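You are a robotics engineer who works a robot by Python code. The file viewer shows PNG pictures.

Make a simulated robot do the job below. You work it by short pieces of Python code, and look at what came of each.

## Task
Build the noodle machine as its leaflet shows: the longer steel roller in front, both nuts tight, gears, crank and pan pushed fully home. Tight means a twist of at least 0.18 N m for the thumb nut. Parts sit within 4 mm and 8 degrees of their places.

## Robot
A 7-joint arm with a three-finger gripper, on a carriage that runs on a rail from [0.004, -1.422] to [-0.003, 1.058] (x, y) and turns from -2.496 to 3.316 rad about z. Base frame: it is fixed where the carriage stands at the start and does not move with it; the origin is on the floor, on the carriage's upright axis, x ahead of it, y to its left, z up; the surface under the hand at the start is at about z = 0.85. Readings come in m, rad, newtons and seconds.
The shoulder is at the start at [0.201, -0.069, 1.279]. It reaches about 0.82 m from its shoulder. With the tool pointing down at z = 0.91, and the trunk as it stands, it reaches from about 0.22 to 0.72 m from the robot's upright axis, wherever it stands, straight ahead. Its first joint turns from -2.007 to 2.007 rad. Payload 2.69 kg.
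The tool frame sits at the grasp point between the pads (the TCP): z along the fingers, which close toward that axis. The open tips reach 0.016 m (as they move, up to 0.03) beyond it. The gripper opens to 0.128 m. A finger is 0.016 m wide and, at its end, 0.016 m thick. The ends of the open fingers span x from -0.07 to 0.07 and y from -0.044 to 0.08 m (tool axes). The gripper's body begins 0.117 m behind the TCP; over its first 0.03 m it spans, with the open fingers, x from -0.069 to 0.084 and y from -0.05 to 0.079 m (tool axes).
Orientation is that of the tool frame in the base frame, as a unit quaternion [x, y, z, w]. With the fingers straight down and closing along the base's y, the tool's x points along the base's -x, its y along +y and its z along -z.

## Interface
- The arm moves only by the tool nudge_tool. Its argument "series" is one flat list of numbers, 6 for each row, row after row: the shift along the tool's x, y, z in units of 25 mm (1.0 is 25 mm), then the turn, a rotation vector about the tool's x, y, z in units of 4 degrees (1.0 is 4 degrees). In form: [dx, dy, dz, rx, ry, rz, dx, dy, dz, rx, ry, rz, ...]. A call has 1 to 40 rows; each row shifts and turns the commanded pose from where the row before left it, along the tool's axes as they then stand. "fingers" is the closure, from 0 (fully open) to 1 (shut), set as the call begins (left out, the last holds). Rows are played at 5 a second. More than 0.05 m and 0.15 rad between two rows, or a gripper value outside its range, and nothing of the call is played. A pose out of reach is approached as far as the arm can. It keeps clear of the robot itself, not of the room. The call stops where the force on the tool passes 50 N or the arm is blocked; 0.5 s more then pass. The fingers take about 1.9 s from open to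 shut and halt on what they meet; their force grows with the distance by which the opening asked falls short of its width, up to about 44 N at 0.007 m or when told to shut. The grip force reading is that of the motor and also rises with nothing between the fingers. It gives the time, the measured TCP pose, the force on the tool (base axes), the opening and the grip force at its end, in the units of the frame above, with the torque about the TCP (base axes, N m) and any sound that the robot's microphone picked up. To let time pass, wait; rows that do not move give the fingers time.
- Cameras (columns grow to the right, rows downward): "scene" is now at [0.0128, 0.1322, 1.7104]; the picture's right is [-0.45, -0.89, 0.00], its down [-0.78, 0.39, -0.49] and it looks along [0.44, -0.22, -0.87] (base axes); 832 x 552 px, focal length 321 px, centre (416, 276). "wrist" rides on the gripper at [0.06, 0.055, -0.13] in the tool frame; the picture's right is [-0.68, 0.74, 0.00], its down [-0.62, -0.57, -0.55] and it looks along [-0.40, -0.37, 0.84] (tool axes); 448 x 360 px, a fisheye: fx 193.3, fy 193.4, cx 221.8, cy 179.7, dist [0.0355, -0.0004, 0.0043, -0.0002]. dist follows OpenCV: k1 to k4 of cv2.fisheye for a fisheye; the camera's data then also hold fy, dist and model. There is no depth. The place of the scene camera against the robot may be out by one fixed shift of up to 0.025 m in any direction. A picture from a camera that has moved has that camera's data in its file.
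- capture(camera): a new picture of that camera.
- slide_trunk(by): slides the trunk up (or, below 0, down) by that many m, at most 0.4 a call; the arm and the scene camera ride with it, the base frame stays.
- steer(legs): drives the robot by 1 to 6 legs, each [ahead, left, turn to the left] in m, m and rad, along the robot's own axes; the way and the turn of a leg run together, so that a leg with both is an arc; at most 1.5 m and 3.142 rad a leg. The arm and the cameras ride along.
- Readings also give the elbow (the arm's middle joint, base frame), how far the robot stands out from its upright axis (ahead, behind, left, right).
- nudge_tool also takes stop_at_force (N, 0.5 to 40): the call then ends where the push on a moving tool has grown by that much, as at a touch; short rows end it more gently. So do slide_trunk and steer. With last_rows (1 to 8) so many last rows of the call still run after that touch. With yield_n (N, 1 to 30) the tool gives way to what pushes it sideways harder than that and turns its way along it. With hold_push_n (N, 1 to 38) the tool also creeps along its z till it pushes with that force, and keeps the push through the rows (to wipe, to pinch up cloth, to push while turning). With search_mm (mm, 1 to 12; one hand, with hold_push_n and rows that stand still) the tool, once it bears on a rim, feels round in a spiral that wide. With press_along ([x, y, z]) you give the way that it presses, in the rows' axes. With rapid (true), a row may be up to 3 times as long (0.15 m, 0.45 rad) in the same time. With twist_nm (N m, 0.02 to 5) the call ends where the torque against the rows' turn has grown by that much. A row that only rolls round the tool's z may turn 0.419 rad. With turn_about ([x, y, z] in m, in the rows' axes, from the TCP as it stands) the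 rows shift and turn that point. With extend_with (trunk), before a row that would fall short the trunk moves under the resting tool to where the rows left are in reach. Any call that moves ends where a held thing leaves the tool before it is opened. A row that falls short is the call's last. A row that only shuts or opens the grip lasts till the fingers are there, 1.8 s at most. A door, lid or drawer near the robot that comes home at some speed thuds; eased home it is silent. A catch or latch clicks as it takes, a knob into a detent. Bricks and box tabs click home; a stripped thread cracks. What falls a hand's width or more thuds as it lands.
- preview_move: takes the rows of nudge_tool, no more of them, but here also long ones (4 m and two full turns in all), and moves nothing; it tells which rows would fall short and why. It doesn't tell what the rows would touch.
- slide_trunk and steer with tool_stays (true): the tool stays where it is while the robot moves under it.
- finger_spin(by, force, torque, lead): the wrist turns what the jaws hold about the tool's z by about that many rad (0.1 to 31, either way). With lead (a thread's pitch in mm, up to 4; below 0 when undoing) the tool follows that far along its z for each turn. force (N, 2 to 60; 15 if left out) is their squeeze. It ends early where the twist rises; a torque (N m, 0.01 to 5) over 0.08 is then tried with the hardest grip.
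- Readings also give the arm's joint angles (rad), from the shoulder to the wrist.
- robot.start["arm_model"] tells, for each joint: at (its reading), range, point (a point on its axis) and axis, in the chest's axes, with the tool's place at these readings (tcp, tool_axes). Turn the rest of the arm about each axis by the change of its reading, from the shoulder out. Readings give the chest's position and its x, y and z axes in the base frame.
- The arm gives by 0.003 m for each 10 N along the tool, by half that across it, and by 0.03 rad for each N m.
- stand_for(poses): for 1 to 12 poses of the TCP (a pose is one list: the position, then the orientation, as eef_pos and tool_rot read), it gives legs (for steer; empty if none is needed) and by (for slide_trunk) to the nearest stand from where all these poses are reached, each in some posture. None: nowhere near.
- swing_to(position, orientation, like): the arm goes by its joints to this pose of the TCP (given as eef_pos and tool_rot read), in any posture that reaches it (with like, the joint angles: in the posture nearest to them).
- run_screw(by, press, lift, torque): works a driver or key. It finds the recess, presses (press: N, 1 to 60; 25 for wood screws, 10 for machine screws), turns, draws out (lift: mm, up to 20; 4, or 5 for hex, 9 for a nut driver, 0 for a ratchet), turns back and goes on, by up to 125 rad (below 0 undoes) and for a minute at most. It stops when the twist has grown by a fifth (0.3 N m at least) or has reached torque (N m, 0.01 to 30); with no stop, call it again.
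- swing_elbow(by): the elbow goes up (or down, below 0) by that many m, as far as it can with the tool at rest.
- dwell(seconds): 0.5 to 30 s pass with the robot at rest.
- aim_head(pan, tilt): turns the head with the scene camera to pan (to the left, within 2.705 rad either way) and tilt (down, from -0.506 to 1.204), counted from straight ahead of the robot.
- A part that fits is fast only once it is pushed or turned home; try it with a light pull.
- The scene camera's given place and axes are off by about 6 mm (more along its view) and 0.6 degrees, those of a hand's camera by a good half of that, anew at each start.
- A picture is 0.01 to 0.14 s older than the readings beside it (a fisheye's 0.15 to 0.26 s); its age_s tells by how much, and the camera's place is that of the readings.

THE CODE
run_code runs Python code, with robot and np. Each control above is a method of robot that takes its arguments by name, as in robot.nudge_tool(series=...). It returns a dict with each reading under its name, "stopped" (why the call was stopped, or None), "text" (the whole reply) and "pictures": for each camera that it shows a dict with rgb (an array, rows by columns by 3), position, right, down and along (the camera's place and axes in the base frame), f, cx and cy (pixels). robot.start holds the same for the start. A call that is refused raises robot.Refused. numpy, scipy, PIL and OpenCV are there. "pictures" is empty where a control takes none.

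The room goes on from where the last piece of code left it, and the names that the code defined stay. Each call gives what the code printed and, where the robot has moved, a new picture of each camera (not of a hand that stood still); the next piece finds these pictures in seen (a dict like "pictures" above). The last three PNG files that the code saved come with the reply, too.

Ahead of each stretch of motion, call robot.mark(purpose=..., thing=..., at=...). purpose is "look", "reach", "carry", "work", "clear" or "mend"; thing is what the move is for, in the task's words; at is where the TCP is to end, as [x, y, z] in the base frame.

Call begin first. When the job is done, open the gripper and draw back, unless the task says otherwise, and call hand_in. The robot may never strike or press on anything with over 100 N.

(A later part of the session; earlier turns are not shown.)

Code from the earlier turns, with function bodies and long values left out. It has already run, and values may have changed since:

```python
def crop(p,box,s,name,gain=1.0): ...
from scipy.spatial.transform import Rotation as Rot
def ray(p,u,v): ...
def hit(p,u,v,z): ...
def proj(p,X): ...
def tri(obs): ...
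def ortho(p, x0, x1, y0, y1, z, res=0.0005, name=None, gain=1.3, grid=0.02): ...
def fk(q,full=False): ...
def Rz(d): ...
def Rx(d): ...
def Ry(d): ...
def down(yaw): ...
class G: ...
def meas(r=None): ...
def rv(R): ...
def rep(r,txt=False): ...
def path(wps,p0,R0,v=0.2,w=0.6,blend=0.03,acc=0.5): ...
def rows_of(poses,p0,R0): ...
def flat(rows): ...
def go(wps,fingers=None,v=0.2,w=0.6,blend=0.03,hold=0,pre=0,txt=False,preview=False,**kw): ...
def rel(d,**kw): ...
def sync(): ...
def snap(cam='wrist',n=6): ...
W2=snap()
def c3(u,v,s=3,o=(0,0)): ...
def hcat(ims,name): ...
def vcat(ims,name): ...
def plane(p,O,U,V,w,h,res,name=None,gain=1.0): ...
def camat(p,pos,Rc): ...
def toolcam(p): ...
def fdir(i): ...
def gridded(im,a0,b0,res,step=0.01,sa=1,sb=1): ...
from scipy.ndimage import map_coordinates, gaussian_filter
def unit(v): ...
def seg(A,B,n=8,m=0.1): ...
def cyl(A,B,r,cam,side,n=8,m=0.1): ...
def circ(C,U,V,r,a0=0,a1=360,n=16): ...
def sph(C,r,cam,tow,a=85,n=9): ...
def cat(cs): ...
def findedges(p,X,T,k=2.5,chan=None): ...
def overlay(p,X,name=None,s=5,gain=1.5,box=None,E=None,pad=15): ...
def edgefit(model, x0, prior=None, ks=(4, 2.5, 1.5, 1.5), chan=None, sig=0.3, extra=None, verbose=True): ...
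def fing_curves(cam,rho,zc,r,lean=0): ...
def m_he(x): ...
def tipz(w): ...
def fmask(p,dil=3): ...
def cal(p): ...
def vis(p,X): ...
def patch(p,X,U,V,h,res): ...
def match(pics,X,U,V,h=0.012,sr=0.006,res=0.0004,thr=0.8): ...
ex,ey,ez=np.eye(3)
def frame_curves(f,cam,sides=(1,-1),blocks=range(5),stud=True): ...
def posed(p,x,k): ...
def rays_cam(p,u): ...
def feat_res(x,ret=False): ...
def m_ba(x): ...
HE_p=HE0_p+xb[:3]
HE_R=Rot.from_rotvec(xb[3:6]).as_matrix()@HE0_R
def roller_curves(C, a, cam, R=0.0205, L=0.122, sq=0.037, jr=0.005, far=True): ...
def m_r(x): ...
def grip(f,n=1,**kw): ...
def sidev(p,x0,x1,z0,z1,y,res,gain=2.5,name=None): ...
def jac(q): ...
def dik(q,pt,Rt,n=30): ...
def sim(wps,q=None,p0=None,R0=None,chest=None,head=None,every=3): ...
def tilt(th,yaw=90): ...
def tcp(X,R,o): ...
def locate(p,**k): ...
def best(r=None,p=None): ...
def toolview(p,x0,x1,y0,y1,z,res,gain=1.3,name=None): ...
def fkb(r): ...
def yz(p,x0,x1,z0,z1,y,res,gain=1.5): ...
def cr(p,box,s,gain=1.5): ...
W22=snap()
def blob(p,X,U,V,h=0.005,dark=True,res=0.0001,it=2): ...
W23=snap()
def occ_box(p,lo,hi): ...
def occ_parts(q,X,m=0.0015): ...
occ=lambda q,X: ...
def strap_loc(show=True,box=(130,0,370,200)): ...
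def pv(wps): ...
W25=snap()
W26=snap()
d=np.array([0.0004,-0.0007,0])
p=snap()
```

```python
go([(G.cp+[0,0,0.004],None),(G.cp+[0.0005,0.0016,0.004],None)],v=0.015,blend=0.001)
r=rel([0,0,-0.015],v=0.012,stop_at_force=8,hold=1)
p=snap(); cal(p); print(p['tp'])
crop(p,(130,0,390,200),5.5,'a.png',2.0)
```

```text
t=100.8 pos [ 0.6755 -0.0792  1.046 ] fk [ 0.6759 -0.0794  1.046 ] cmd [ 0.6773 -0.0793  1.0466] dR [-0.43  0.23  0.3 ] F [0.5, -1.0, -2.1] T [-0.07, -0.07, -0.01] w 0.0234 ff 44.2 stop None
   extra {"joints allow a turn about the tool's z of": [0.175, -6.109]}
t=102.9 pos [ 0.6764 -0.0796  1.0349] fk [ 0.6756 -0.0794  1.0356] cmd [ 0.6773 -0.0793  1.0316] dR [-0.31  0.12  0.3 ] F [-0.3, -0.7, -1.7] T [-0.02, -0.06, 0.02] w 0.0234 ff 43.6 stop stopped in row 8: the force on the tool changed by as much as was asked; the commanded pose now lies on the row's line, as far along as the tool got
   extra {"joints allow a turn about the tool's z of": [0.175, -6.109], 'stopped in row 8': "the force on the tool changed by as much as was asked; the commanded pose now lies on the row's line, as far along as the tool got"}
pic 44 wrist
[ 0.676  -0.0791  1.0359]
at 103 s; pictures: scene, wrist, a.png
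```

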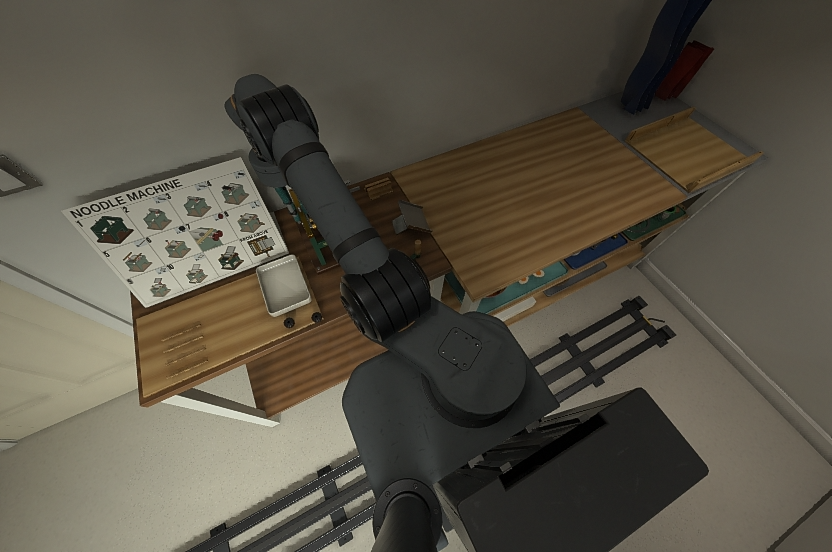

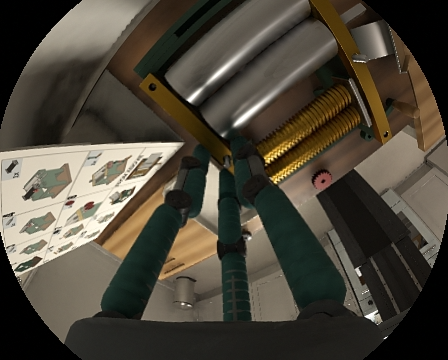

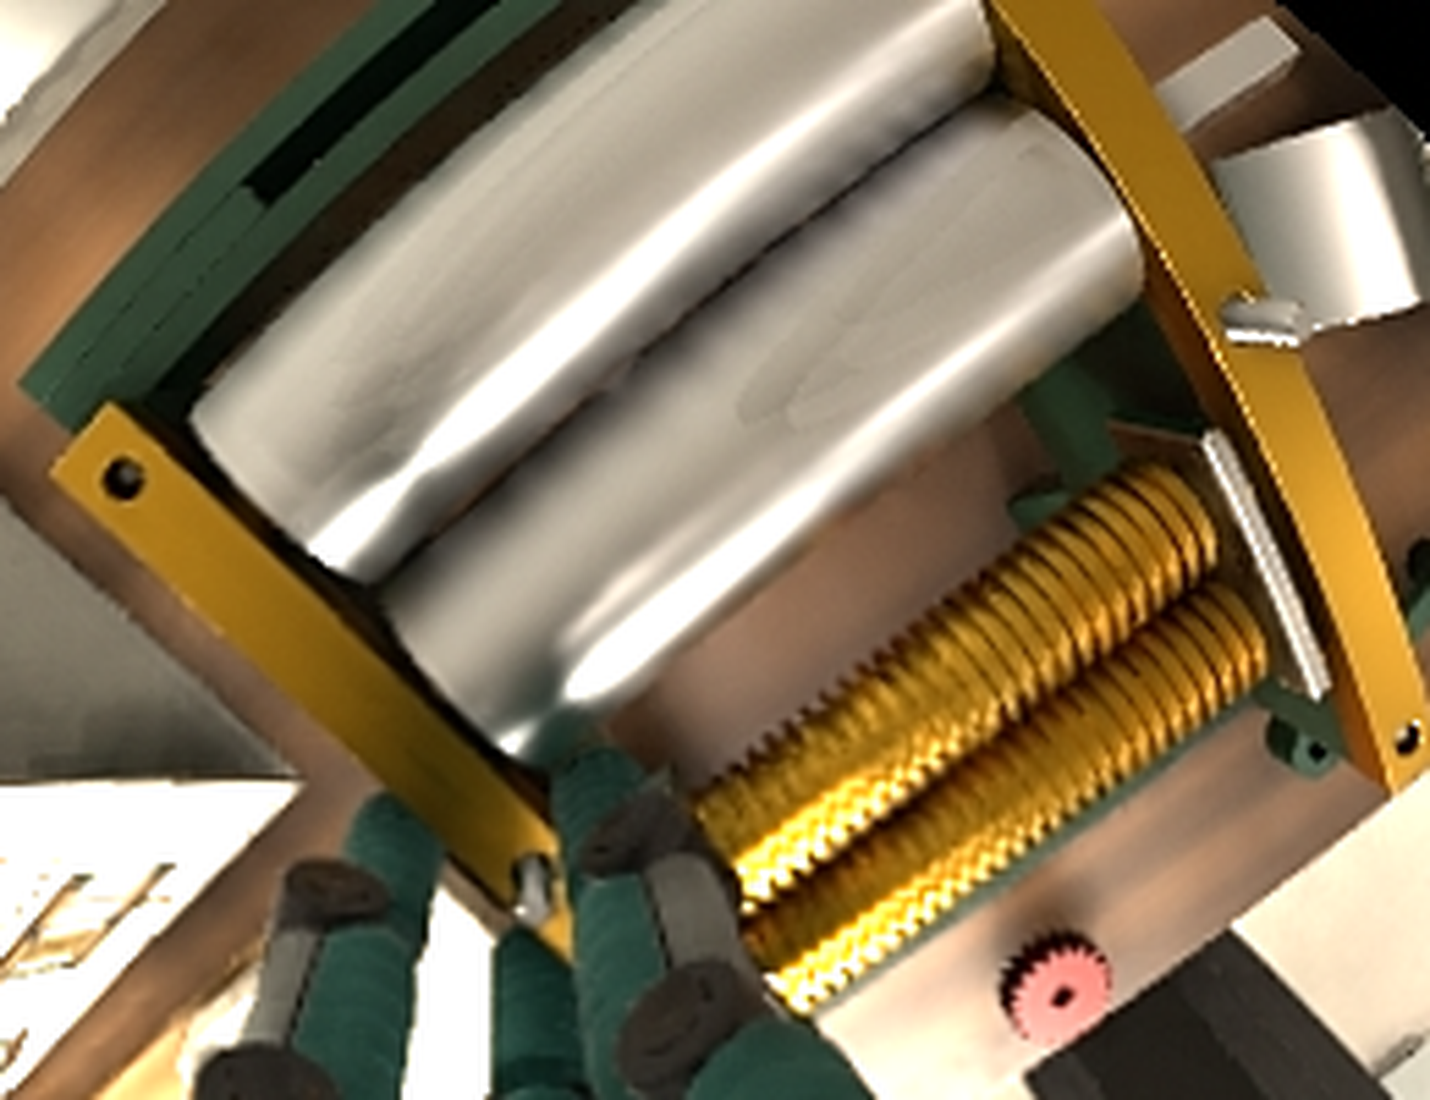

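```python
NUT=[]
for X0 in [(0.441,0.059),(0.422,-0.0145)]:
    obs=[]
    for q in (W22,W25,W26,W23):
        c=cal(q); X,dd=blob(c,(*X0,0.882),ex,ey,0.006); obs.append((c,*proj(c,X)))
    c=cal(W2); X,dd=blob(c,hit(c,*c3(*((1059,164) if X0[1]>0 else (985,62))),0.884),ex,ey,0.006); obs.append((c,*proj(c,X)))
    X,e=tri(obs); print(X,e,dd); NUT.append(X)
G.cp,Rb=best(); G.cR=Rb
robot.mark(purpose='clear',thing='second strap',at=list(G.cp+[0,0,0.05]))
grip(0.66,1)
N=NUT[0]
robot.mark(purpose='reach',thing='thumb nut',at=list(N+[0,0,0.011]))
go([(G.cp+[0,0,0.055],G.cR),((0.54,0.0,1.06),down(-105)),(N+[0,0,0.05],down(-30))],blend=0.025,w=0.7)
W27=snap(); c=cal(W27); print(W27['tp'],np.degrees(rv(W27['tR']@G.cR.T)))
zt=W27['tp'][2]-N[2]; toolview(W27,-0.04,0.04,-0.03,0.03,zt,0.0001,2.5,'a.png'); print(blob(toolcam(W27),(0,0,zt),ex,ey,0.007,it=3))
S27=snap('scene'); crop(S27,(280,160,400,280),8,'b.png',2)
```

```text
[0.4422 0.0621 0.8857] [array([ 0.3, -0.1]), array([-0.1,  0.5]), array([ 0.3, -0.4]), array([-0.1,  0.1]), array([ 0.2, -0.2])] 0.006397024227544252
[ 0.4238 -0.0101  0.8854] [array([ 0.1, -0.2]), array([0.4, 0.7]), array([ 0.1, -0.4]), array([-0.1, -0. ]), array([ 0.3, -0.3])] 0.006221453380035002
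t=103.6 pos [ 0.6765 -0.0795  1.0349] fk [ 0.6764 -0.0793  1.0361] cmd [ 0.6758 -0.0795  1.0354] dR [-0.01 -0.05 -0.07] F [0.4, -0.1, -0.4] T [-0.02, 0.03, 0.01] w 0.0438 ff 0.0 stop None
   extra {'mean force': [-0.12, 0.18, -0.56], "joints allow a turn about the tool's z of": [0.175, -6.109]}
t=108.5 pos [0.4427 0.0618 0.9353] fk [0.4423 0.0602 0.9346] cmd [0.4422 0.0621 0.9357] dR [ 0.05 -0.25  0.09] F [-0.2, -0.1, 0.1] T [-0.01, 0.02, 0.02] w 0.0438 ff 0.1 stop None
   extra {"joints allow a turn about the tool's z of": [2.094, -4.363]}
pic 45 wrist
[0.4418 0.0607 0.9348] [ 0.0923 -0.1983  0.0903]
(array([ 0.0026, -0.001 ,  0.0491]), np.float64(0.005916194307556981))
pic 46 scene
at 109 s; pictures: scene, wrist, a.png, b.png
```

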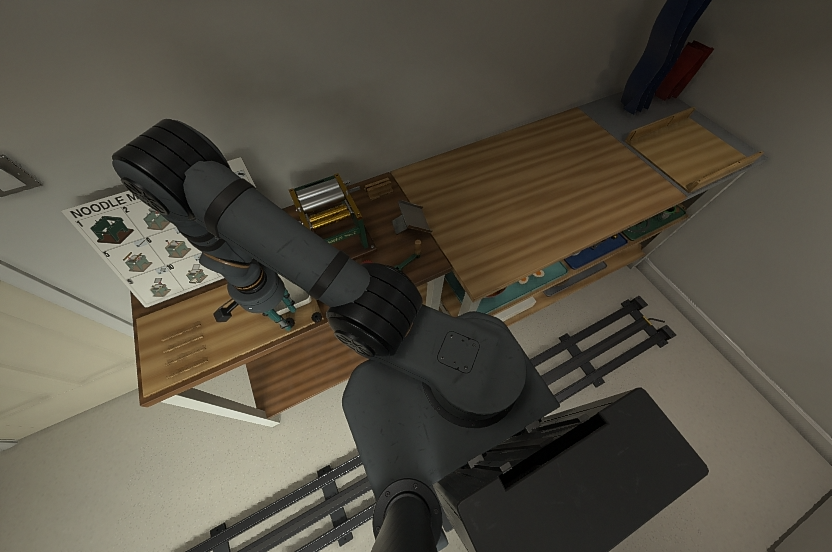

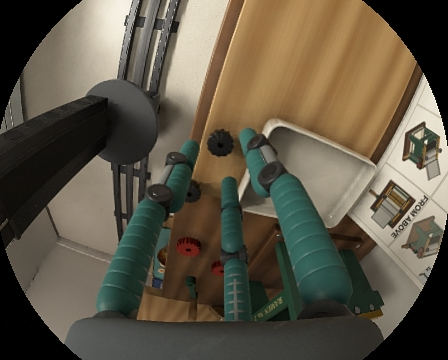

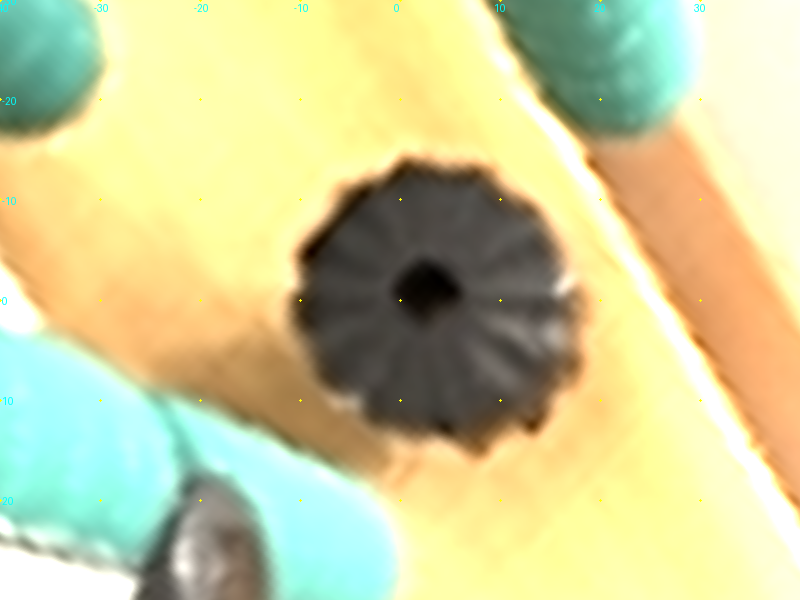

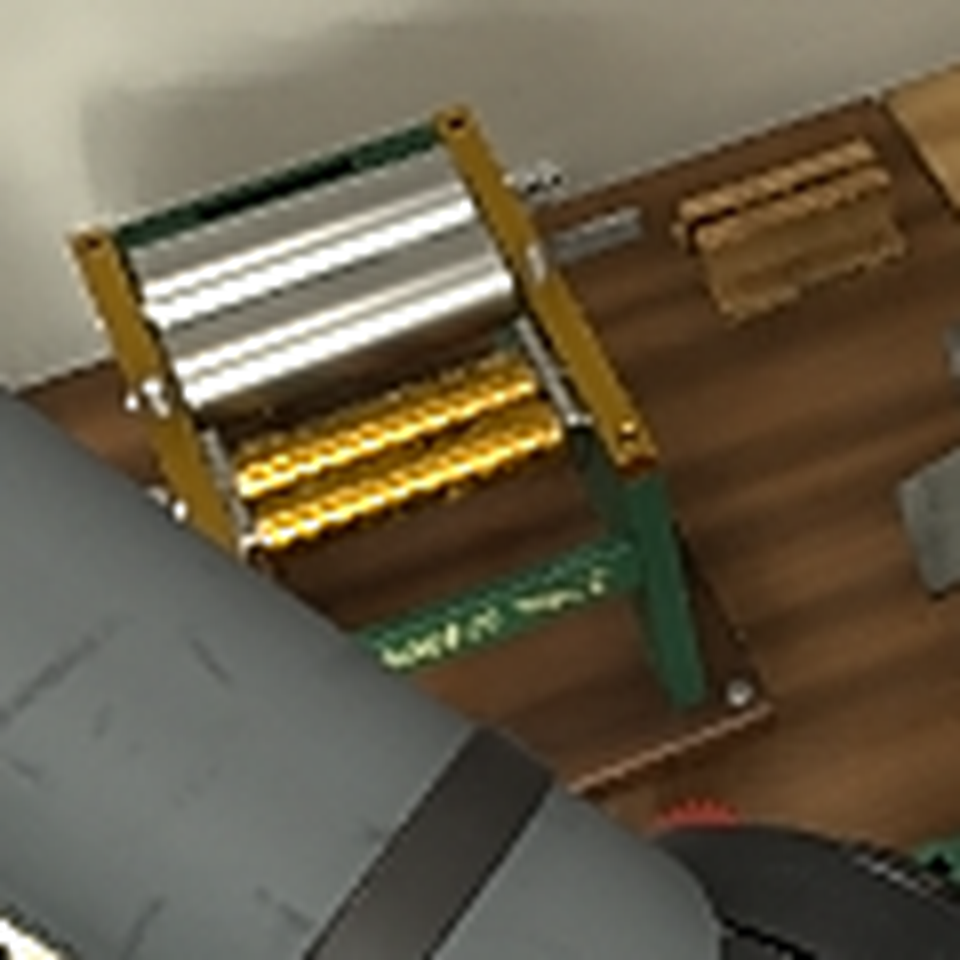

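```python
G.cp=W27['tp'].copy(); G.cR=Ry(-0.15)@G.cR; d=G.cR@np.array([0.0026,-0.001,0]); dz=0.8957-G.cp[2]
go([(G.cp+d+[0,0,-0.01],down(-30)),(G.cp+d+[0,0,dz],None)],v=0.06,blend=0.01)
grip(1.0,2)
W28=snap(); c=cal(W28); print(W28['tp'],np.degrees(rv(W28['tR']@G.cR.T)))
zt=W28['tp'][2]-N[2]; toolview(W28,-0.04,0.04,-0.03,0.03,zt,0.0001,2.5,'a.png'); print(blob(toolcam(W28),(0,0,zt),ex,ey,0.005,it=3))
```

```text
t=109.7 pos [0.4407 0.0614 0.8959] fk [0.4406 0.0608 0.895 ] cmd [0.4391 0.0612 0.8957] dR [ 0.22 -0.06 -0.13] F [-0.4, -0.6, 0.3] T [-0.04, 0.0, -0.01] w 0.0438 ff 0.0 stop None
   extra {"joints allow a turn about the tool's z of": [2.094, -4.363]}
t=110.9 pos [0.4411 0.0618 0.8961] fk [0.4404 0.0609 0.8949] cmd [0.4391 0.0612 0.8957] dR [-0.11  0.03 -0.02] F [-0.1, 0.1, -0.3] T [0.01, 0.04, 0.0] w 0.0264 ff 44.0 stop None
   extra {'mean force': [-0.19, -0.1, -0.16], "joints allow a turn about the tool's z of": [2.094, -4.363]}
pic 47 wrist
[0.4401 0.0612 0.8952] [-0.2139  0.0582  0.0005]
(array([-0.0003, -0.0002,  0.0096]), np.float64(0.006322951977097732))
at 111 s; pictures: scene, wrist, a.png
```

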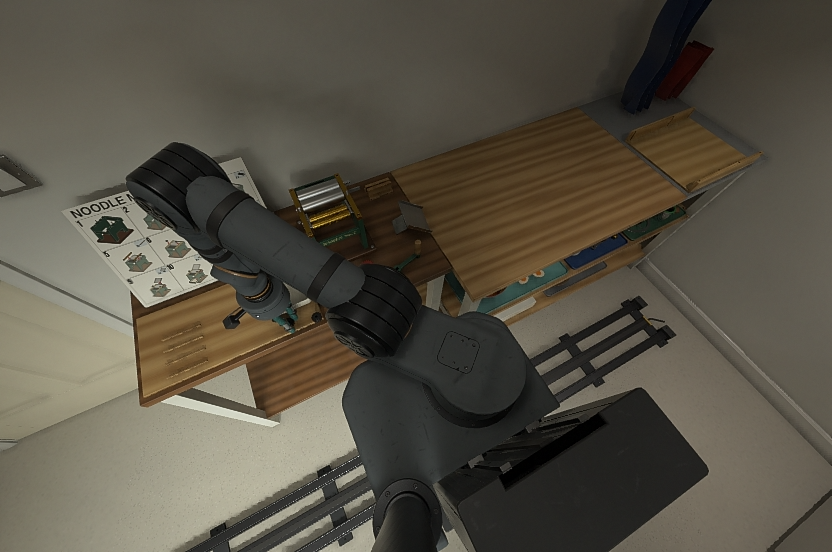

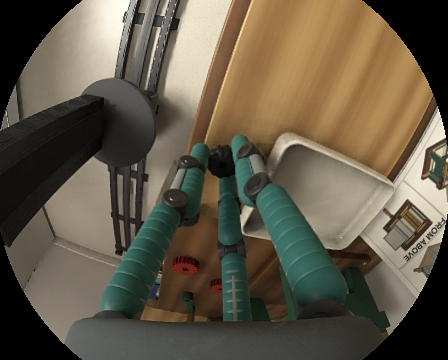

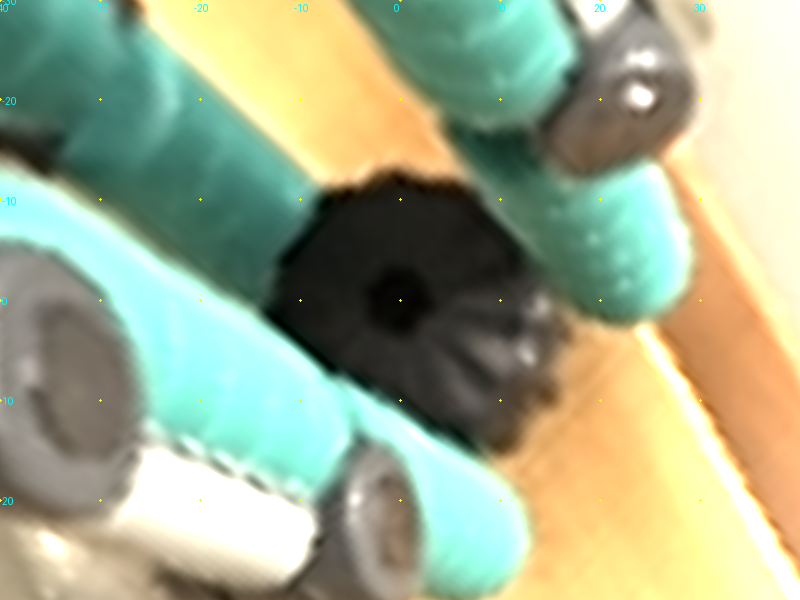

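```python
G.cp=W28['tp'].copy(); Rn=down(130)
robot.mark(purpose='carry',thing='thumb nut',at=[0.677,-0.083,1.068])
wps=[(G.cp+[0,0,0.05],G.cR),((0.55,0.0,1.07),down(50)),((0.673,-0.08,1.11),Rn),((0.677,-0.083,1.083),Rn)]
go(wps,w=0.7,blend=0.03,txt=True)
W29=snap(); c=cal(W29); print(W29['tp'],np.degrees(rv(W29['tR']@G.cR.T)))
crop(W29,(0,0,448,360),3,'a.png',1.5)
ortho(c,0.575,0.80,-0.26,-0.06,1.0172,0.0002,'b.png',1.8,0.01)
```

```text
t=116.2 pos [ 0.6771 -0.0799  1.0833] fk [ 0.6775 -0.0804  1.0829] cmd [ 0.677 -0.083  1.083] dR [-0.46 -0.17 -0.16] F [-1.4, 0.4, 0.1] T [0.0, 0.04, 0.0] w 0.0264 ff 43.7 stop None
time: 116.2
eef_pos: [0.6771, -0.0799, 1.0833]
tool_rot: [0.906, -0.424, 0.003, 0.003]
ft_force: [-1.4, 0.4, 0.1]
torque: [0.0, 0.04, 0.0]
gripper_width: 0.0264
finger_force: 43.7
joint angles: [-0.073, -0.222, 0.958, 1.075, -0.372, 1.304, -2.335]
elbow: [0.4648, -0.1421, 1.437]
joints allow a turn about the tool's z of: [5.76, -0.698]
trunk travel left (down, up): [-0.916, 0.074]
robot x, y, heading: [0.0004, -0.2269, 0.0]
stands out: [0.746, 0.219, 1.497, 1.404]
chest position: [0.0018, -0.2272, 1.3001]
chest axes: [[1.0, -0.0018, 0.0001], [0.0018, 1.0, -0.0001], [-0.0001, 0.0001, 1.0]]
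head pan, tilt: [-0.464, 1.054]
pic 48 wrist
[ 0.6775 -0.0801  1.0832] [-0.3827 -0.1809 -0.1764]
at 116 s; pictures: scene, wrist, a.png, b.png
```

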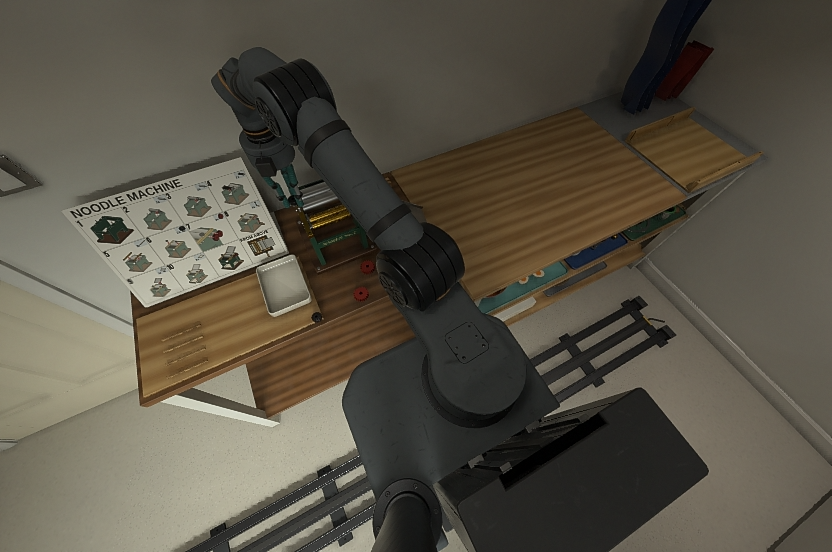

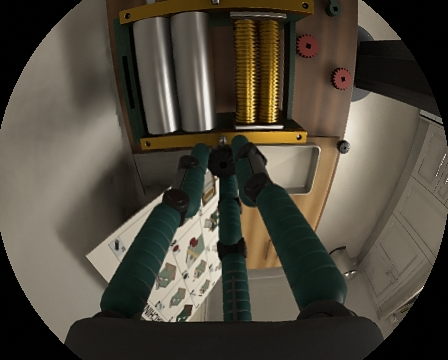

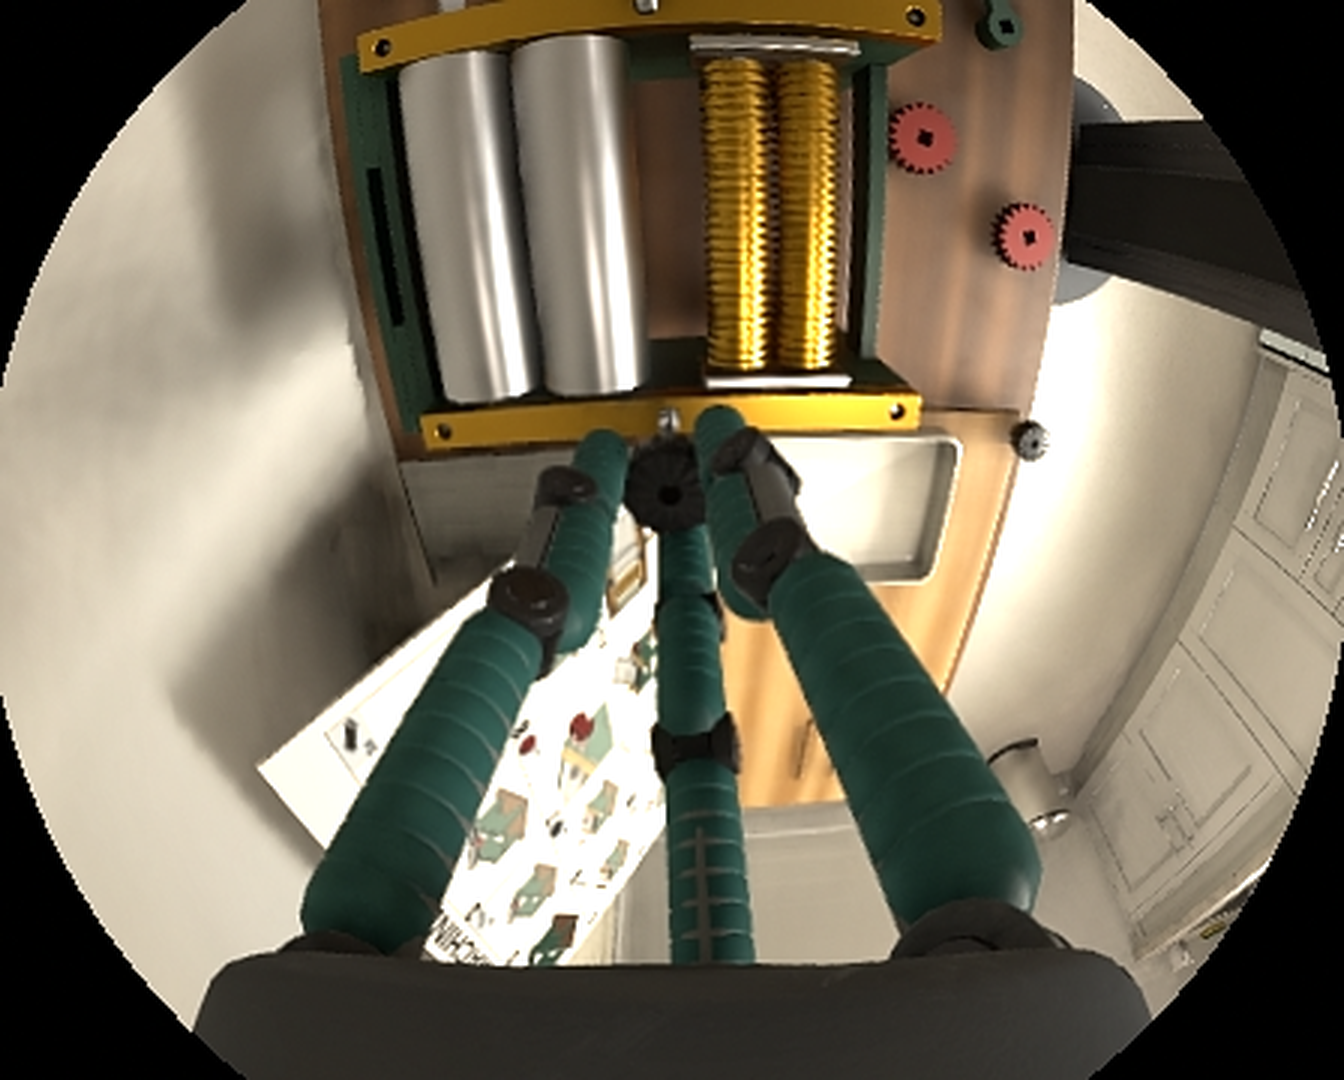

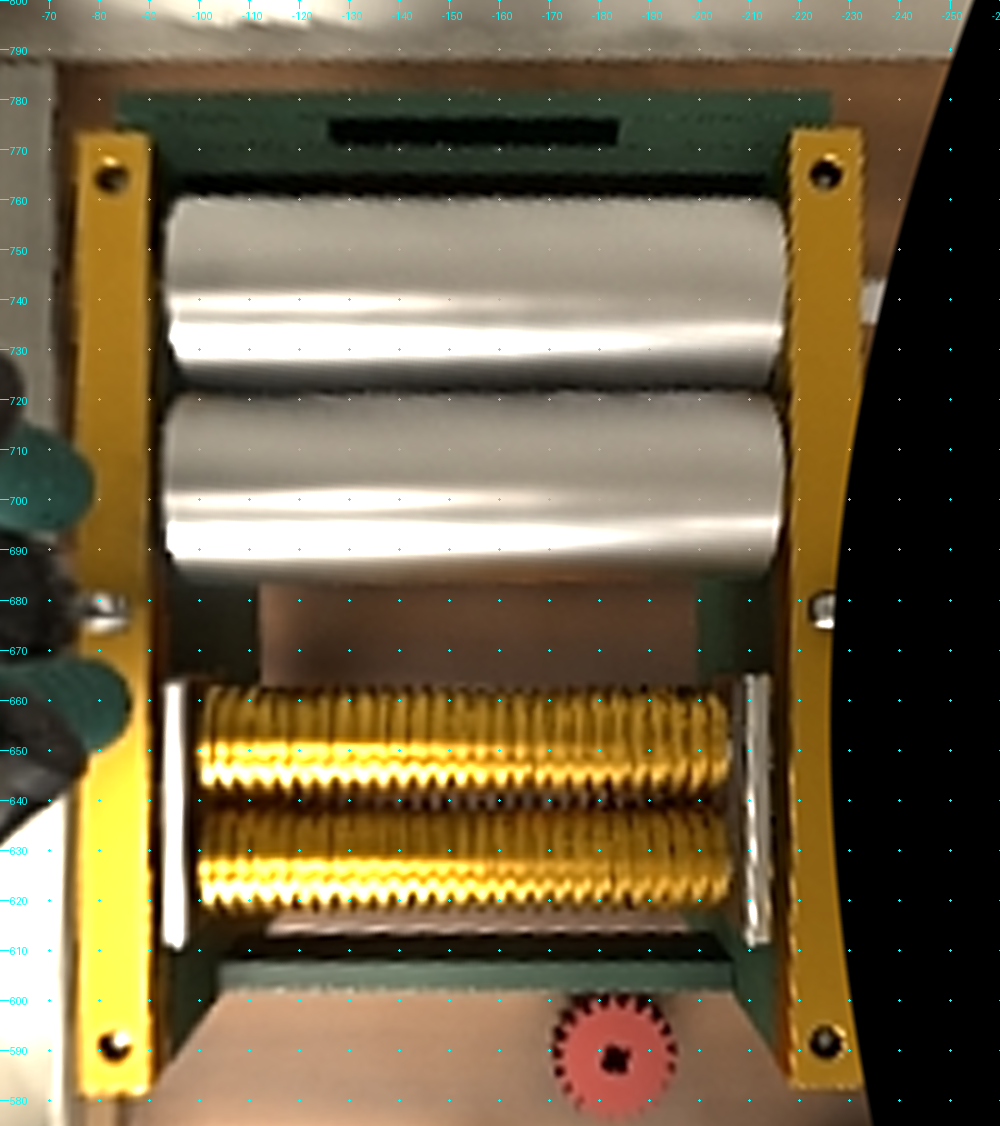

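```python
Rn=Rx(0.35)@Ry(0.15)@G.cR
go([(G.cp+[0.0002,-0.0032,-0.009],Rn)],v=0.04)
p=snap(); c=cal(p)
def holes(c,ys,z=1.018): return [blob(c,(x,y,z),ex,ey,0.0055,it=3)[0] for y in ys for x in (0.592,0.764)]
print(p['tp']+p['tR']@[0,0,0.0372],np.degrees(rv(p['tR']@down(130).T)))
ortho(c,0.58,0.78,-0.105,-0.06,1.0185,0.00014,None,1.8,0.01).rotate(-90,expand=True).save('a.png')
```

```text
t=117.0 pos [ 0.6769 -0.0846  1.074 ] fk [ 0.6769 -0.0857  1.0731] cmd [ 0.6772 -0.0862  1.074 ] dR [-0.05 -0.04 -0.16] F [0.6, 1.0, 0.0] T [-0.01, -0.01, 0.03] w 0.0264 ff 44.1 stop None
   extra {"joints allow a turn about the tool's z of": [5.76, -0.698]}
pic 49 wrist
[ 0.6771 -0.085   1.0364] [ 0.356   0.1446 -0.2185]
at 117 s; pictures: scene, wrist, a.png
```

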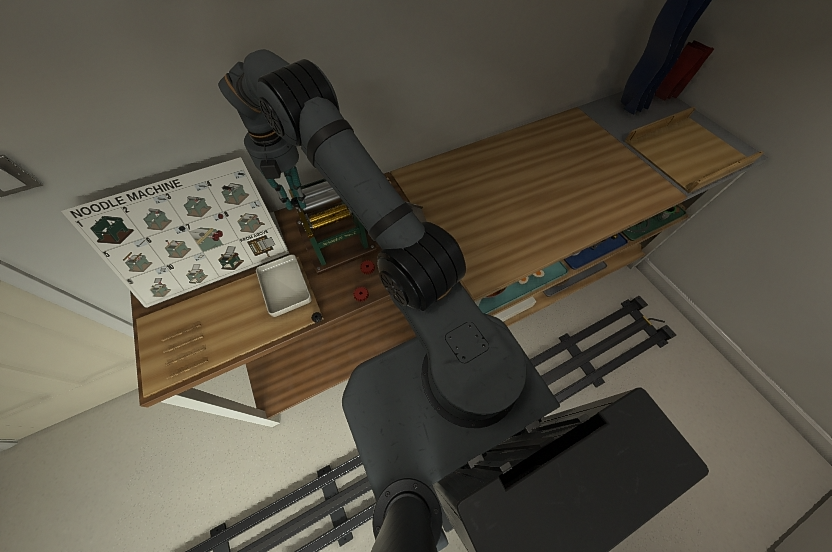

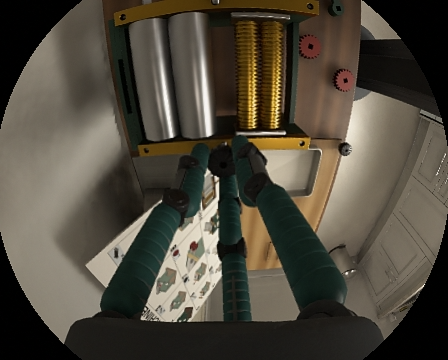

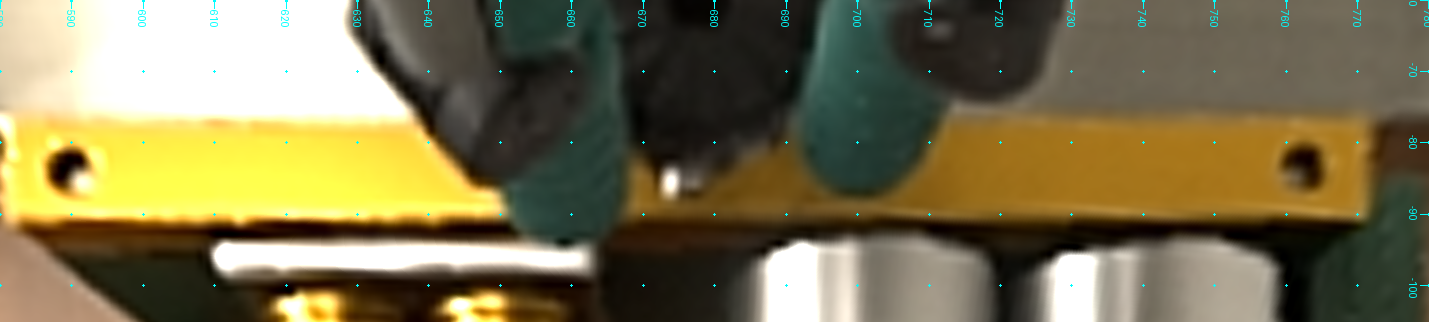

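```python
d=np.array([-0.0009,0.001,0])
go([(G.cp+d+[0,0,-0.002],Rx(-0.2)@Ry(-0.1)@G.cR),(G.cp+d+[0,0,-0.018],None)],v=0.012,stop_at_force=4)
p=snap(); c=cal(p)
print(p['tp']+p['tR']@[0,0,0.0372],np.degrees(rv(p['tR']@down(130).T)))
ortho(c,0.58,0.78,-0.105,-0.06,1.0185,0.00014,None,1.8,0.01).rotate(-90,expand=True).save('a.png')
```

```text
t=119.3 pos [ 0.6783 -0.0848  1.0598] fk [ 0.6776 -0.0853  1.0598] cmd [ 0.6763 -0.0852  1.056 ] dR [ 0.06 -0.15 -0.21] F [0.6, -2.2, -0.3] T [-0.11, -0.13, 0.03] w 0.0264 ff 43.6 stop stopped in row 8: the force on the tool changed by as much as was asked; the commanded pose now lies on the row's line, as far along as the tool got
   extra {"joints allow a turn about the tool's z of": [5.585, -0.698], 'stopped in row 8': "the force on the tool changed by as much as was asked; the commanded pose now lies on the row's line, as far along as the tool got"}
pic 50 wrist
[ 0.678  -0.0849  1.0226] [ 0.1834 -0.0945 -0.2437]
at 119 s; pictures: scene, wrist, a.png
```

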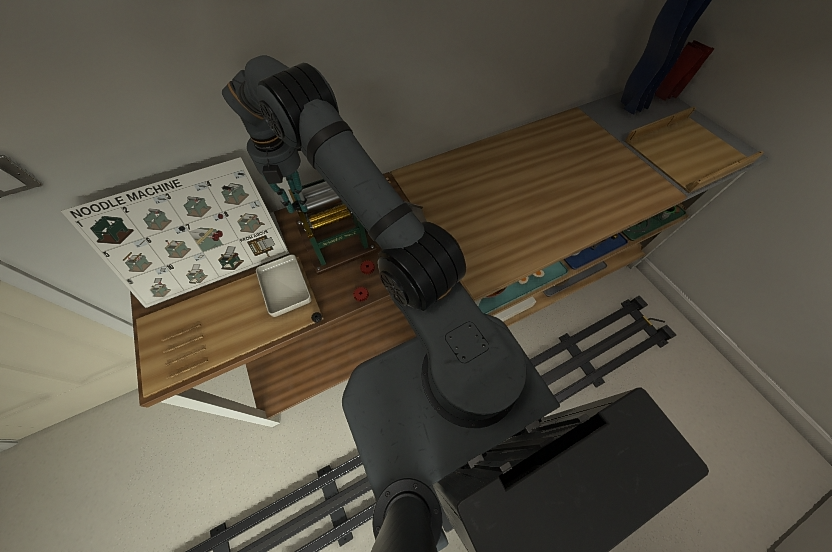

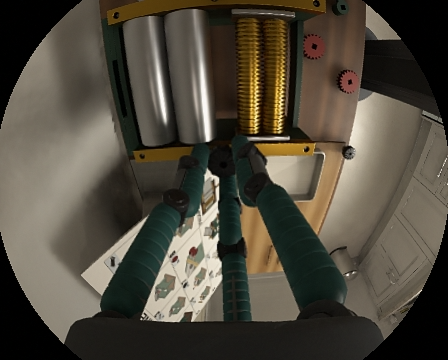

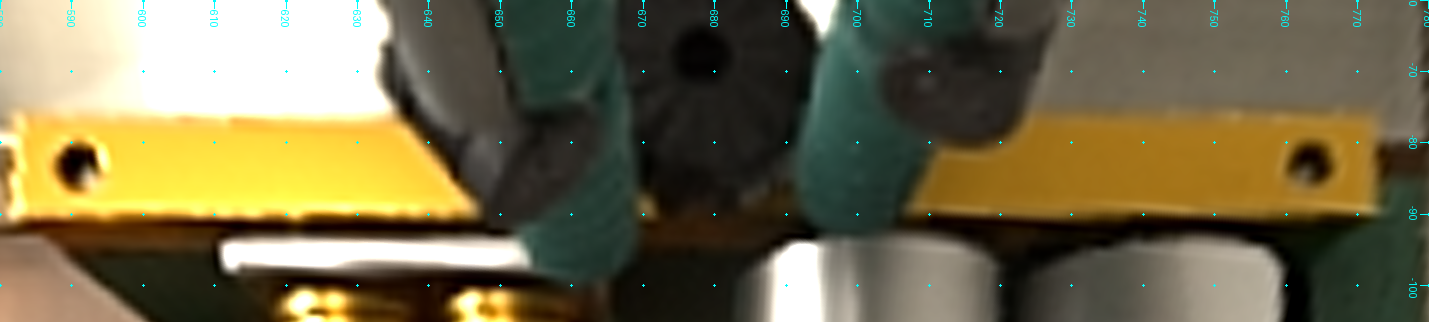

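```python
def strap_curves(ys,cam,z=1.0172):
    cs=[]
    for y,x0 in ys:
        R=Rz(0.19); W=lambda a,b: np.array([x0,y,z])+R@[a,b,0]
        for s in (-1,1):
            cs.append(seg(W(0.022,s*0.007),W(0.094,s*0.007),9,0.05)); cs.append(seg(W(-0.022,s*0.007),W(-0.094,s*0.007),9,0.05))
            cs.append(seg(W(s*0.095,-0.007),W(s*0.095,0.007),4,0.2)); cs.append(circ(W(s*0.086,0),ex,ey,0.0032,n=8))
    return cat(cs)
STR=[(-0.0818,0.6797),(-0.2241,0.6802)]
def loc2(p,corr=(0.002,0.001,-0.001),ys=STR,show=None,ks=(3,2,1.2),occ=None,rs=0.003):
    cal(p)
    if 'tp0' not in p: p['tp0'],p['tR0']=p['tp'],p['tR']
    def m(x):
        R=Rot.from_rotvec(x[3:]).as_matrix()@p['tR0']; q=camat(p,p['tp0']+x[:3]+R@HE_p,R@HE_R)
        return [(q,*strap_curves(ys,q['position']),(lambda q,X: vis(q,X)&(~occ(q,X) if occ else True)))]
    x,sd=edgefit(m,list(corr)+[0,0,0],[0.002]*3+[rs]*3,ks=ks)
    p['tp']=p['tp0']+x[:3]; p['tR']=Rot.from_rotvec(x[3:]).as_matrix()@p['tR0']; print('loc2',(x*1000).round(1),(sd*1000).round(1),'tp',p['tp'])
    M=m(x)[0]
    if show: overlay(M[0],M[1],show,3,1.5,box=(0,0,448,320))
    return M[0]
loc2(p); print(p['tp']+p['tR']@[0,0,0.0372])
robot.mark(purpose='work',thing='thumb nut',at=[0.678,-0.084,1.055])
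r=robot.nudge_tool(series=flat([[0,0,0,0,0,5.0]]*15),hold_push_n=5,twist_nm=0.25); rep(r,True)
p=snap(); loc2(p,show='a.png'); print(p['tp']+p['tR']@[0,0,0.0372])
```

```text
n [84] med|r| [0.26]
loc2 [ 2.1  0.6 -0.6  3.8  0.6  1.3] [0.2 0.1 0.2 1.9 1.5 0.6] tp [ 0.68   -0.0845  1.0592]
[ 0.6801 -0.0842  1.022 ]
t=122.8 pos [ 0.6786 -0.0844  1.0587] fk [ 0.6778 -0.0847  1.0594] cmd [ 0.6783 -0.0848  1.0598] dR [-0.   -0.17 59.98] F [2.6, -0.9, 3.8] T [-0.03, 0.14, 0.03] w 0.0264 ff 43.4 stop None
time: 122.8
eef_pos: [0.6786, -0.0844, 1.0587]
tool_rot: [0.996, 0.087, 0.0, -0.001]
ft_force: [2.6, -0.9, 3.8]
torque: [-0.03, 0.14, 0.03]
gripper_width: 0.0264
finger_force: 43.4
joint angles: [-0.623, 0.515, 1.054, 0.972, -0.367, 1.314, 2.705]
elbow: [0.4546, -0.1093, 1.4102]
joints allow a turn about the tool's z of: [0.349, -5.934]
trunk travel left (down, up): [-0.916, 0.074]
robot x, y, heading: [0.0004, -0.2269, 0.0]
stands out: [0.77, 0.218, 1.497, 1.404]
chest position: [0.0018, -0.2277, 1.3001]
chest axes: [[1.0, -0.0018, 0.0], [0.0018, 1.0, 0.0003], [0.0, -0.0003, 1.0]]
head pan, tilt: [-0.464, 1.054]
pic 51 wrist
n [66] med|r| [0.31]
loc2 [ 3.3  2.   1.   0.2  4.2 18.1] [0.2 0.2 0.3 2.8 2.  1.1] tp [ 0.6813 -0.0822  1.0603]
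[ 0.6812 -0.0821  1.0231]
at 123 s; pictures: scene, wrist, a.png
```

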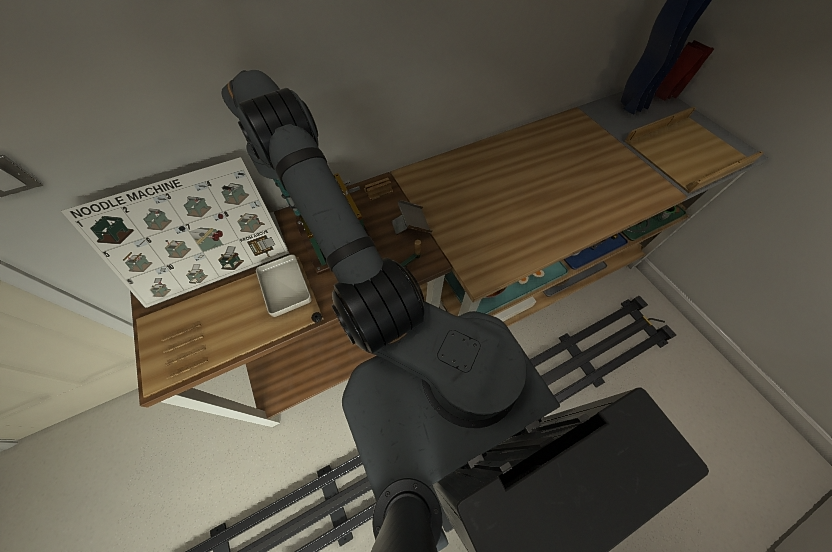

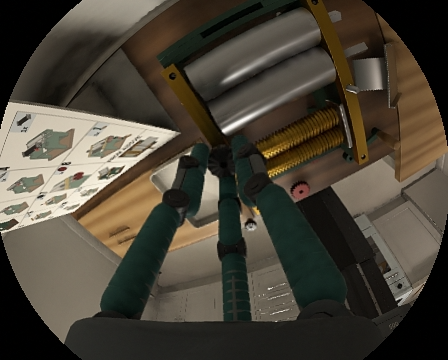

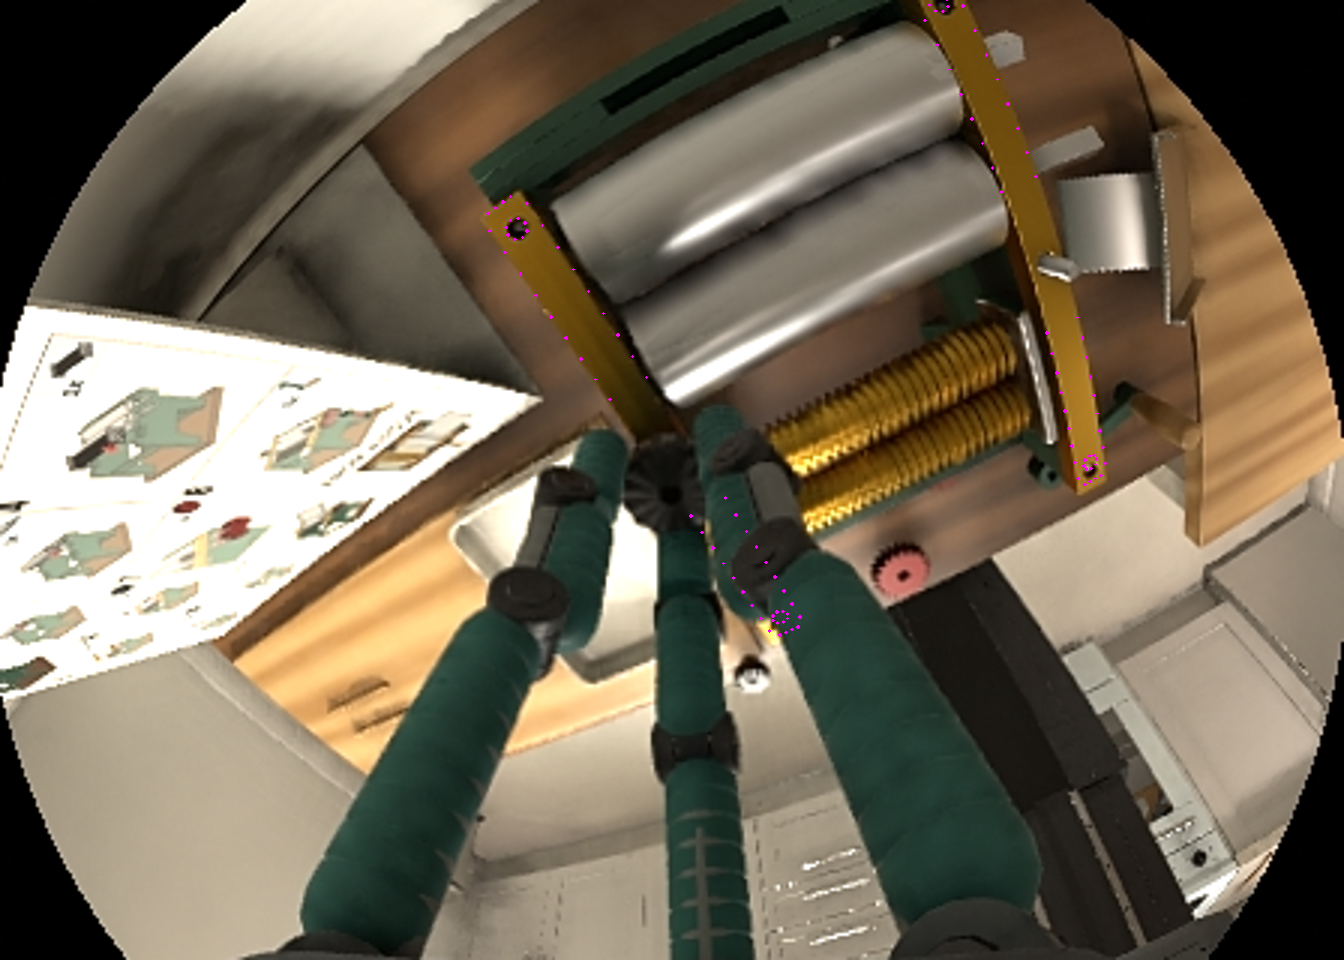

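```python
import time
def snap(cam='wrist',n=6):
    time.sleep(0.5)
    ps=[robot.capture(camera=cam)['pictures'][cam] for i in range(n+2)]
    sm=[gaussian_filter(q['rgb'].astype(np.float32).mean(2),1.0) for q in ps]
    dif=[np.percentile(np.abs(s/s.mean()-sm[-1]/sm[-1].mean()),99.5) for s in sm[:-1]]
    keep=[q for q,d in zip(ps[:-1],dif) if d<1.35*min(dif)]+[ps[-1]]
    p=dict(ps[-1]); p['rgb']=np.mean([q['rgb'].astype(np.float32) for q in keep],0).astype(np.float32)
    p['r']={k:v for k,v in G.r.items() if k not in('pictures','arm_model')}; p['cp']=G.cp.copy(); p['cR']=G.cR.copy(); p['cam']=cam
    G.pics.append(p); print('pic',len(G.pics)-1,cam,len(keep))
    if cam=='wrist': cal(p)
    return p
p=snap(); c=loc2(p,show='a.png'); print(p['tp']+p['tR']@[0,0,0.0372])
q=G.pics[50]; c=cal(q); overlay(c,strap_curves(STR,None)[0],'b.png',5,1.5,box=(95,0,345,190))
```

```text
pic 52 wrist 3
n [68] med|r| [0.33]
loc2 [ 3.3  2.   0.9  0.5  5.7 18.4] [0.2 0.2 0.3 2.8 2.  1.1] tp [ 0.6814 -0.0822  1.0602]
[ 0.6811 -0.0821  1.023 ]
at 123 s; pictures: a.png, b.png
```

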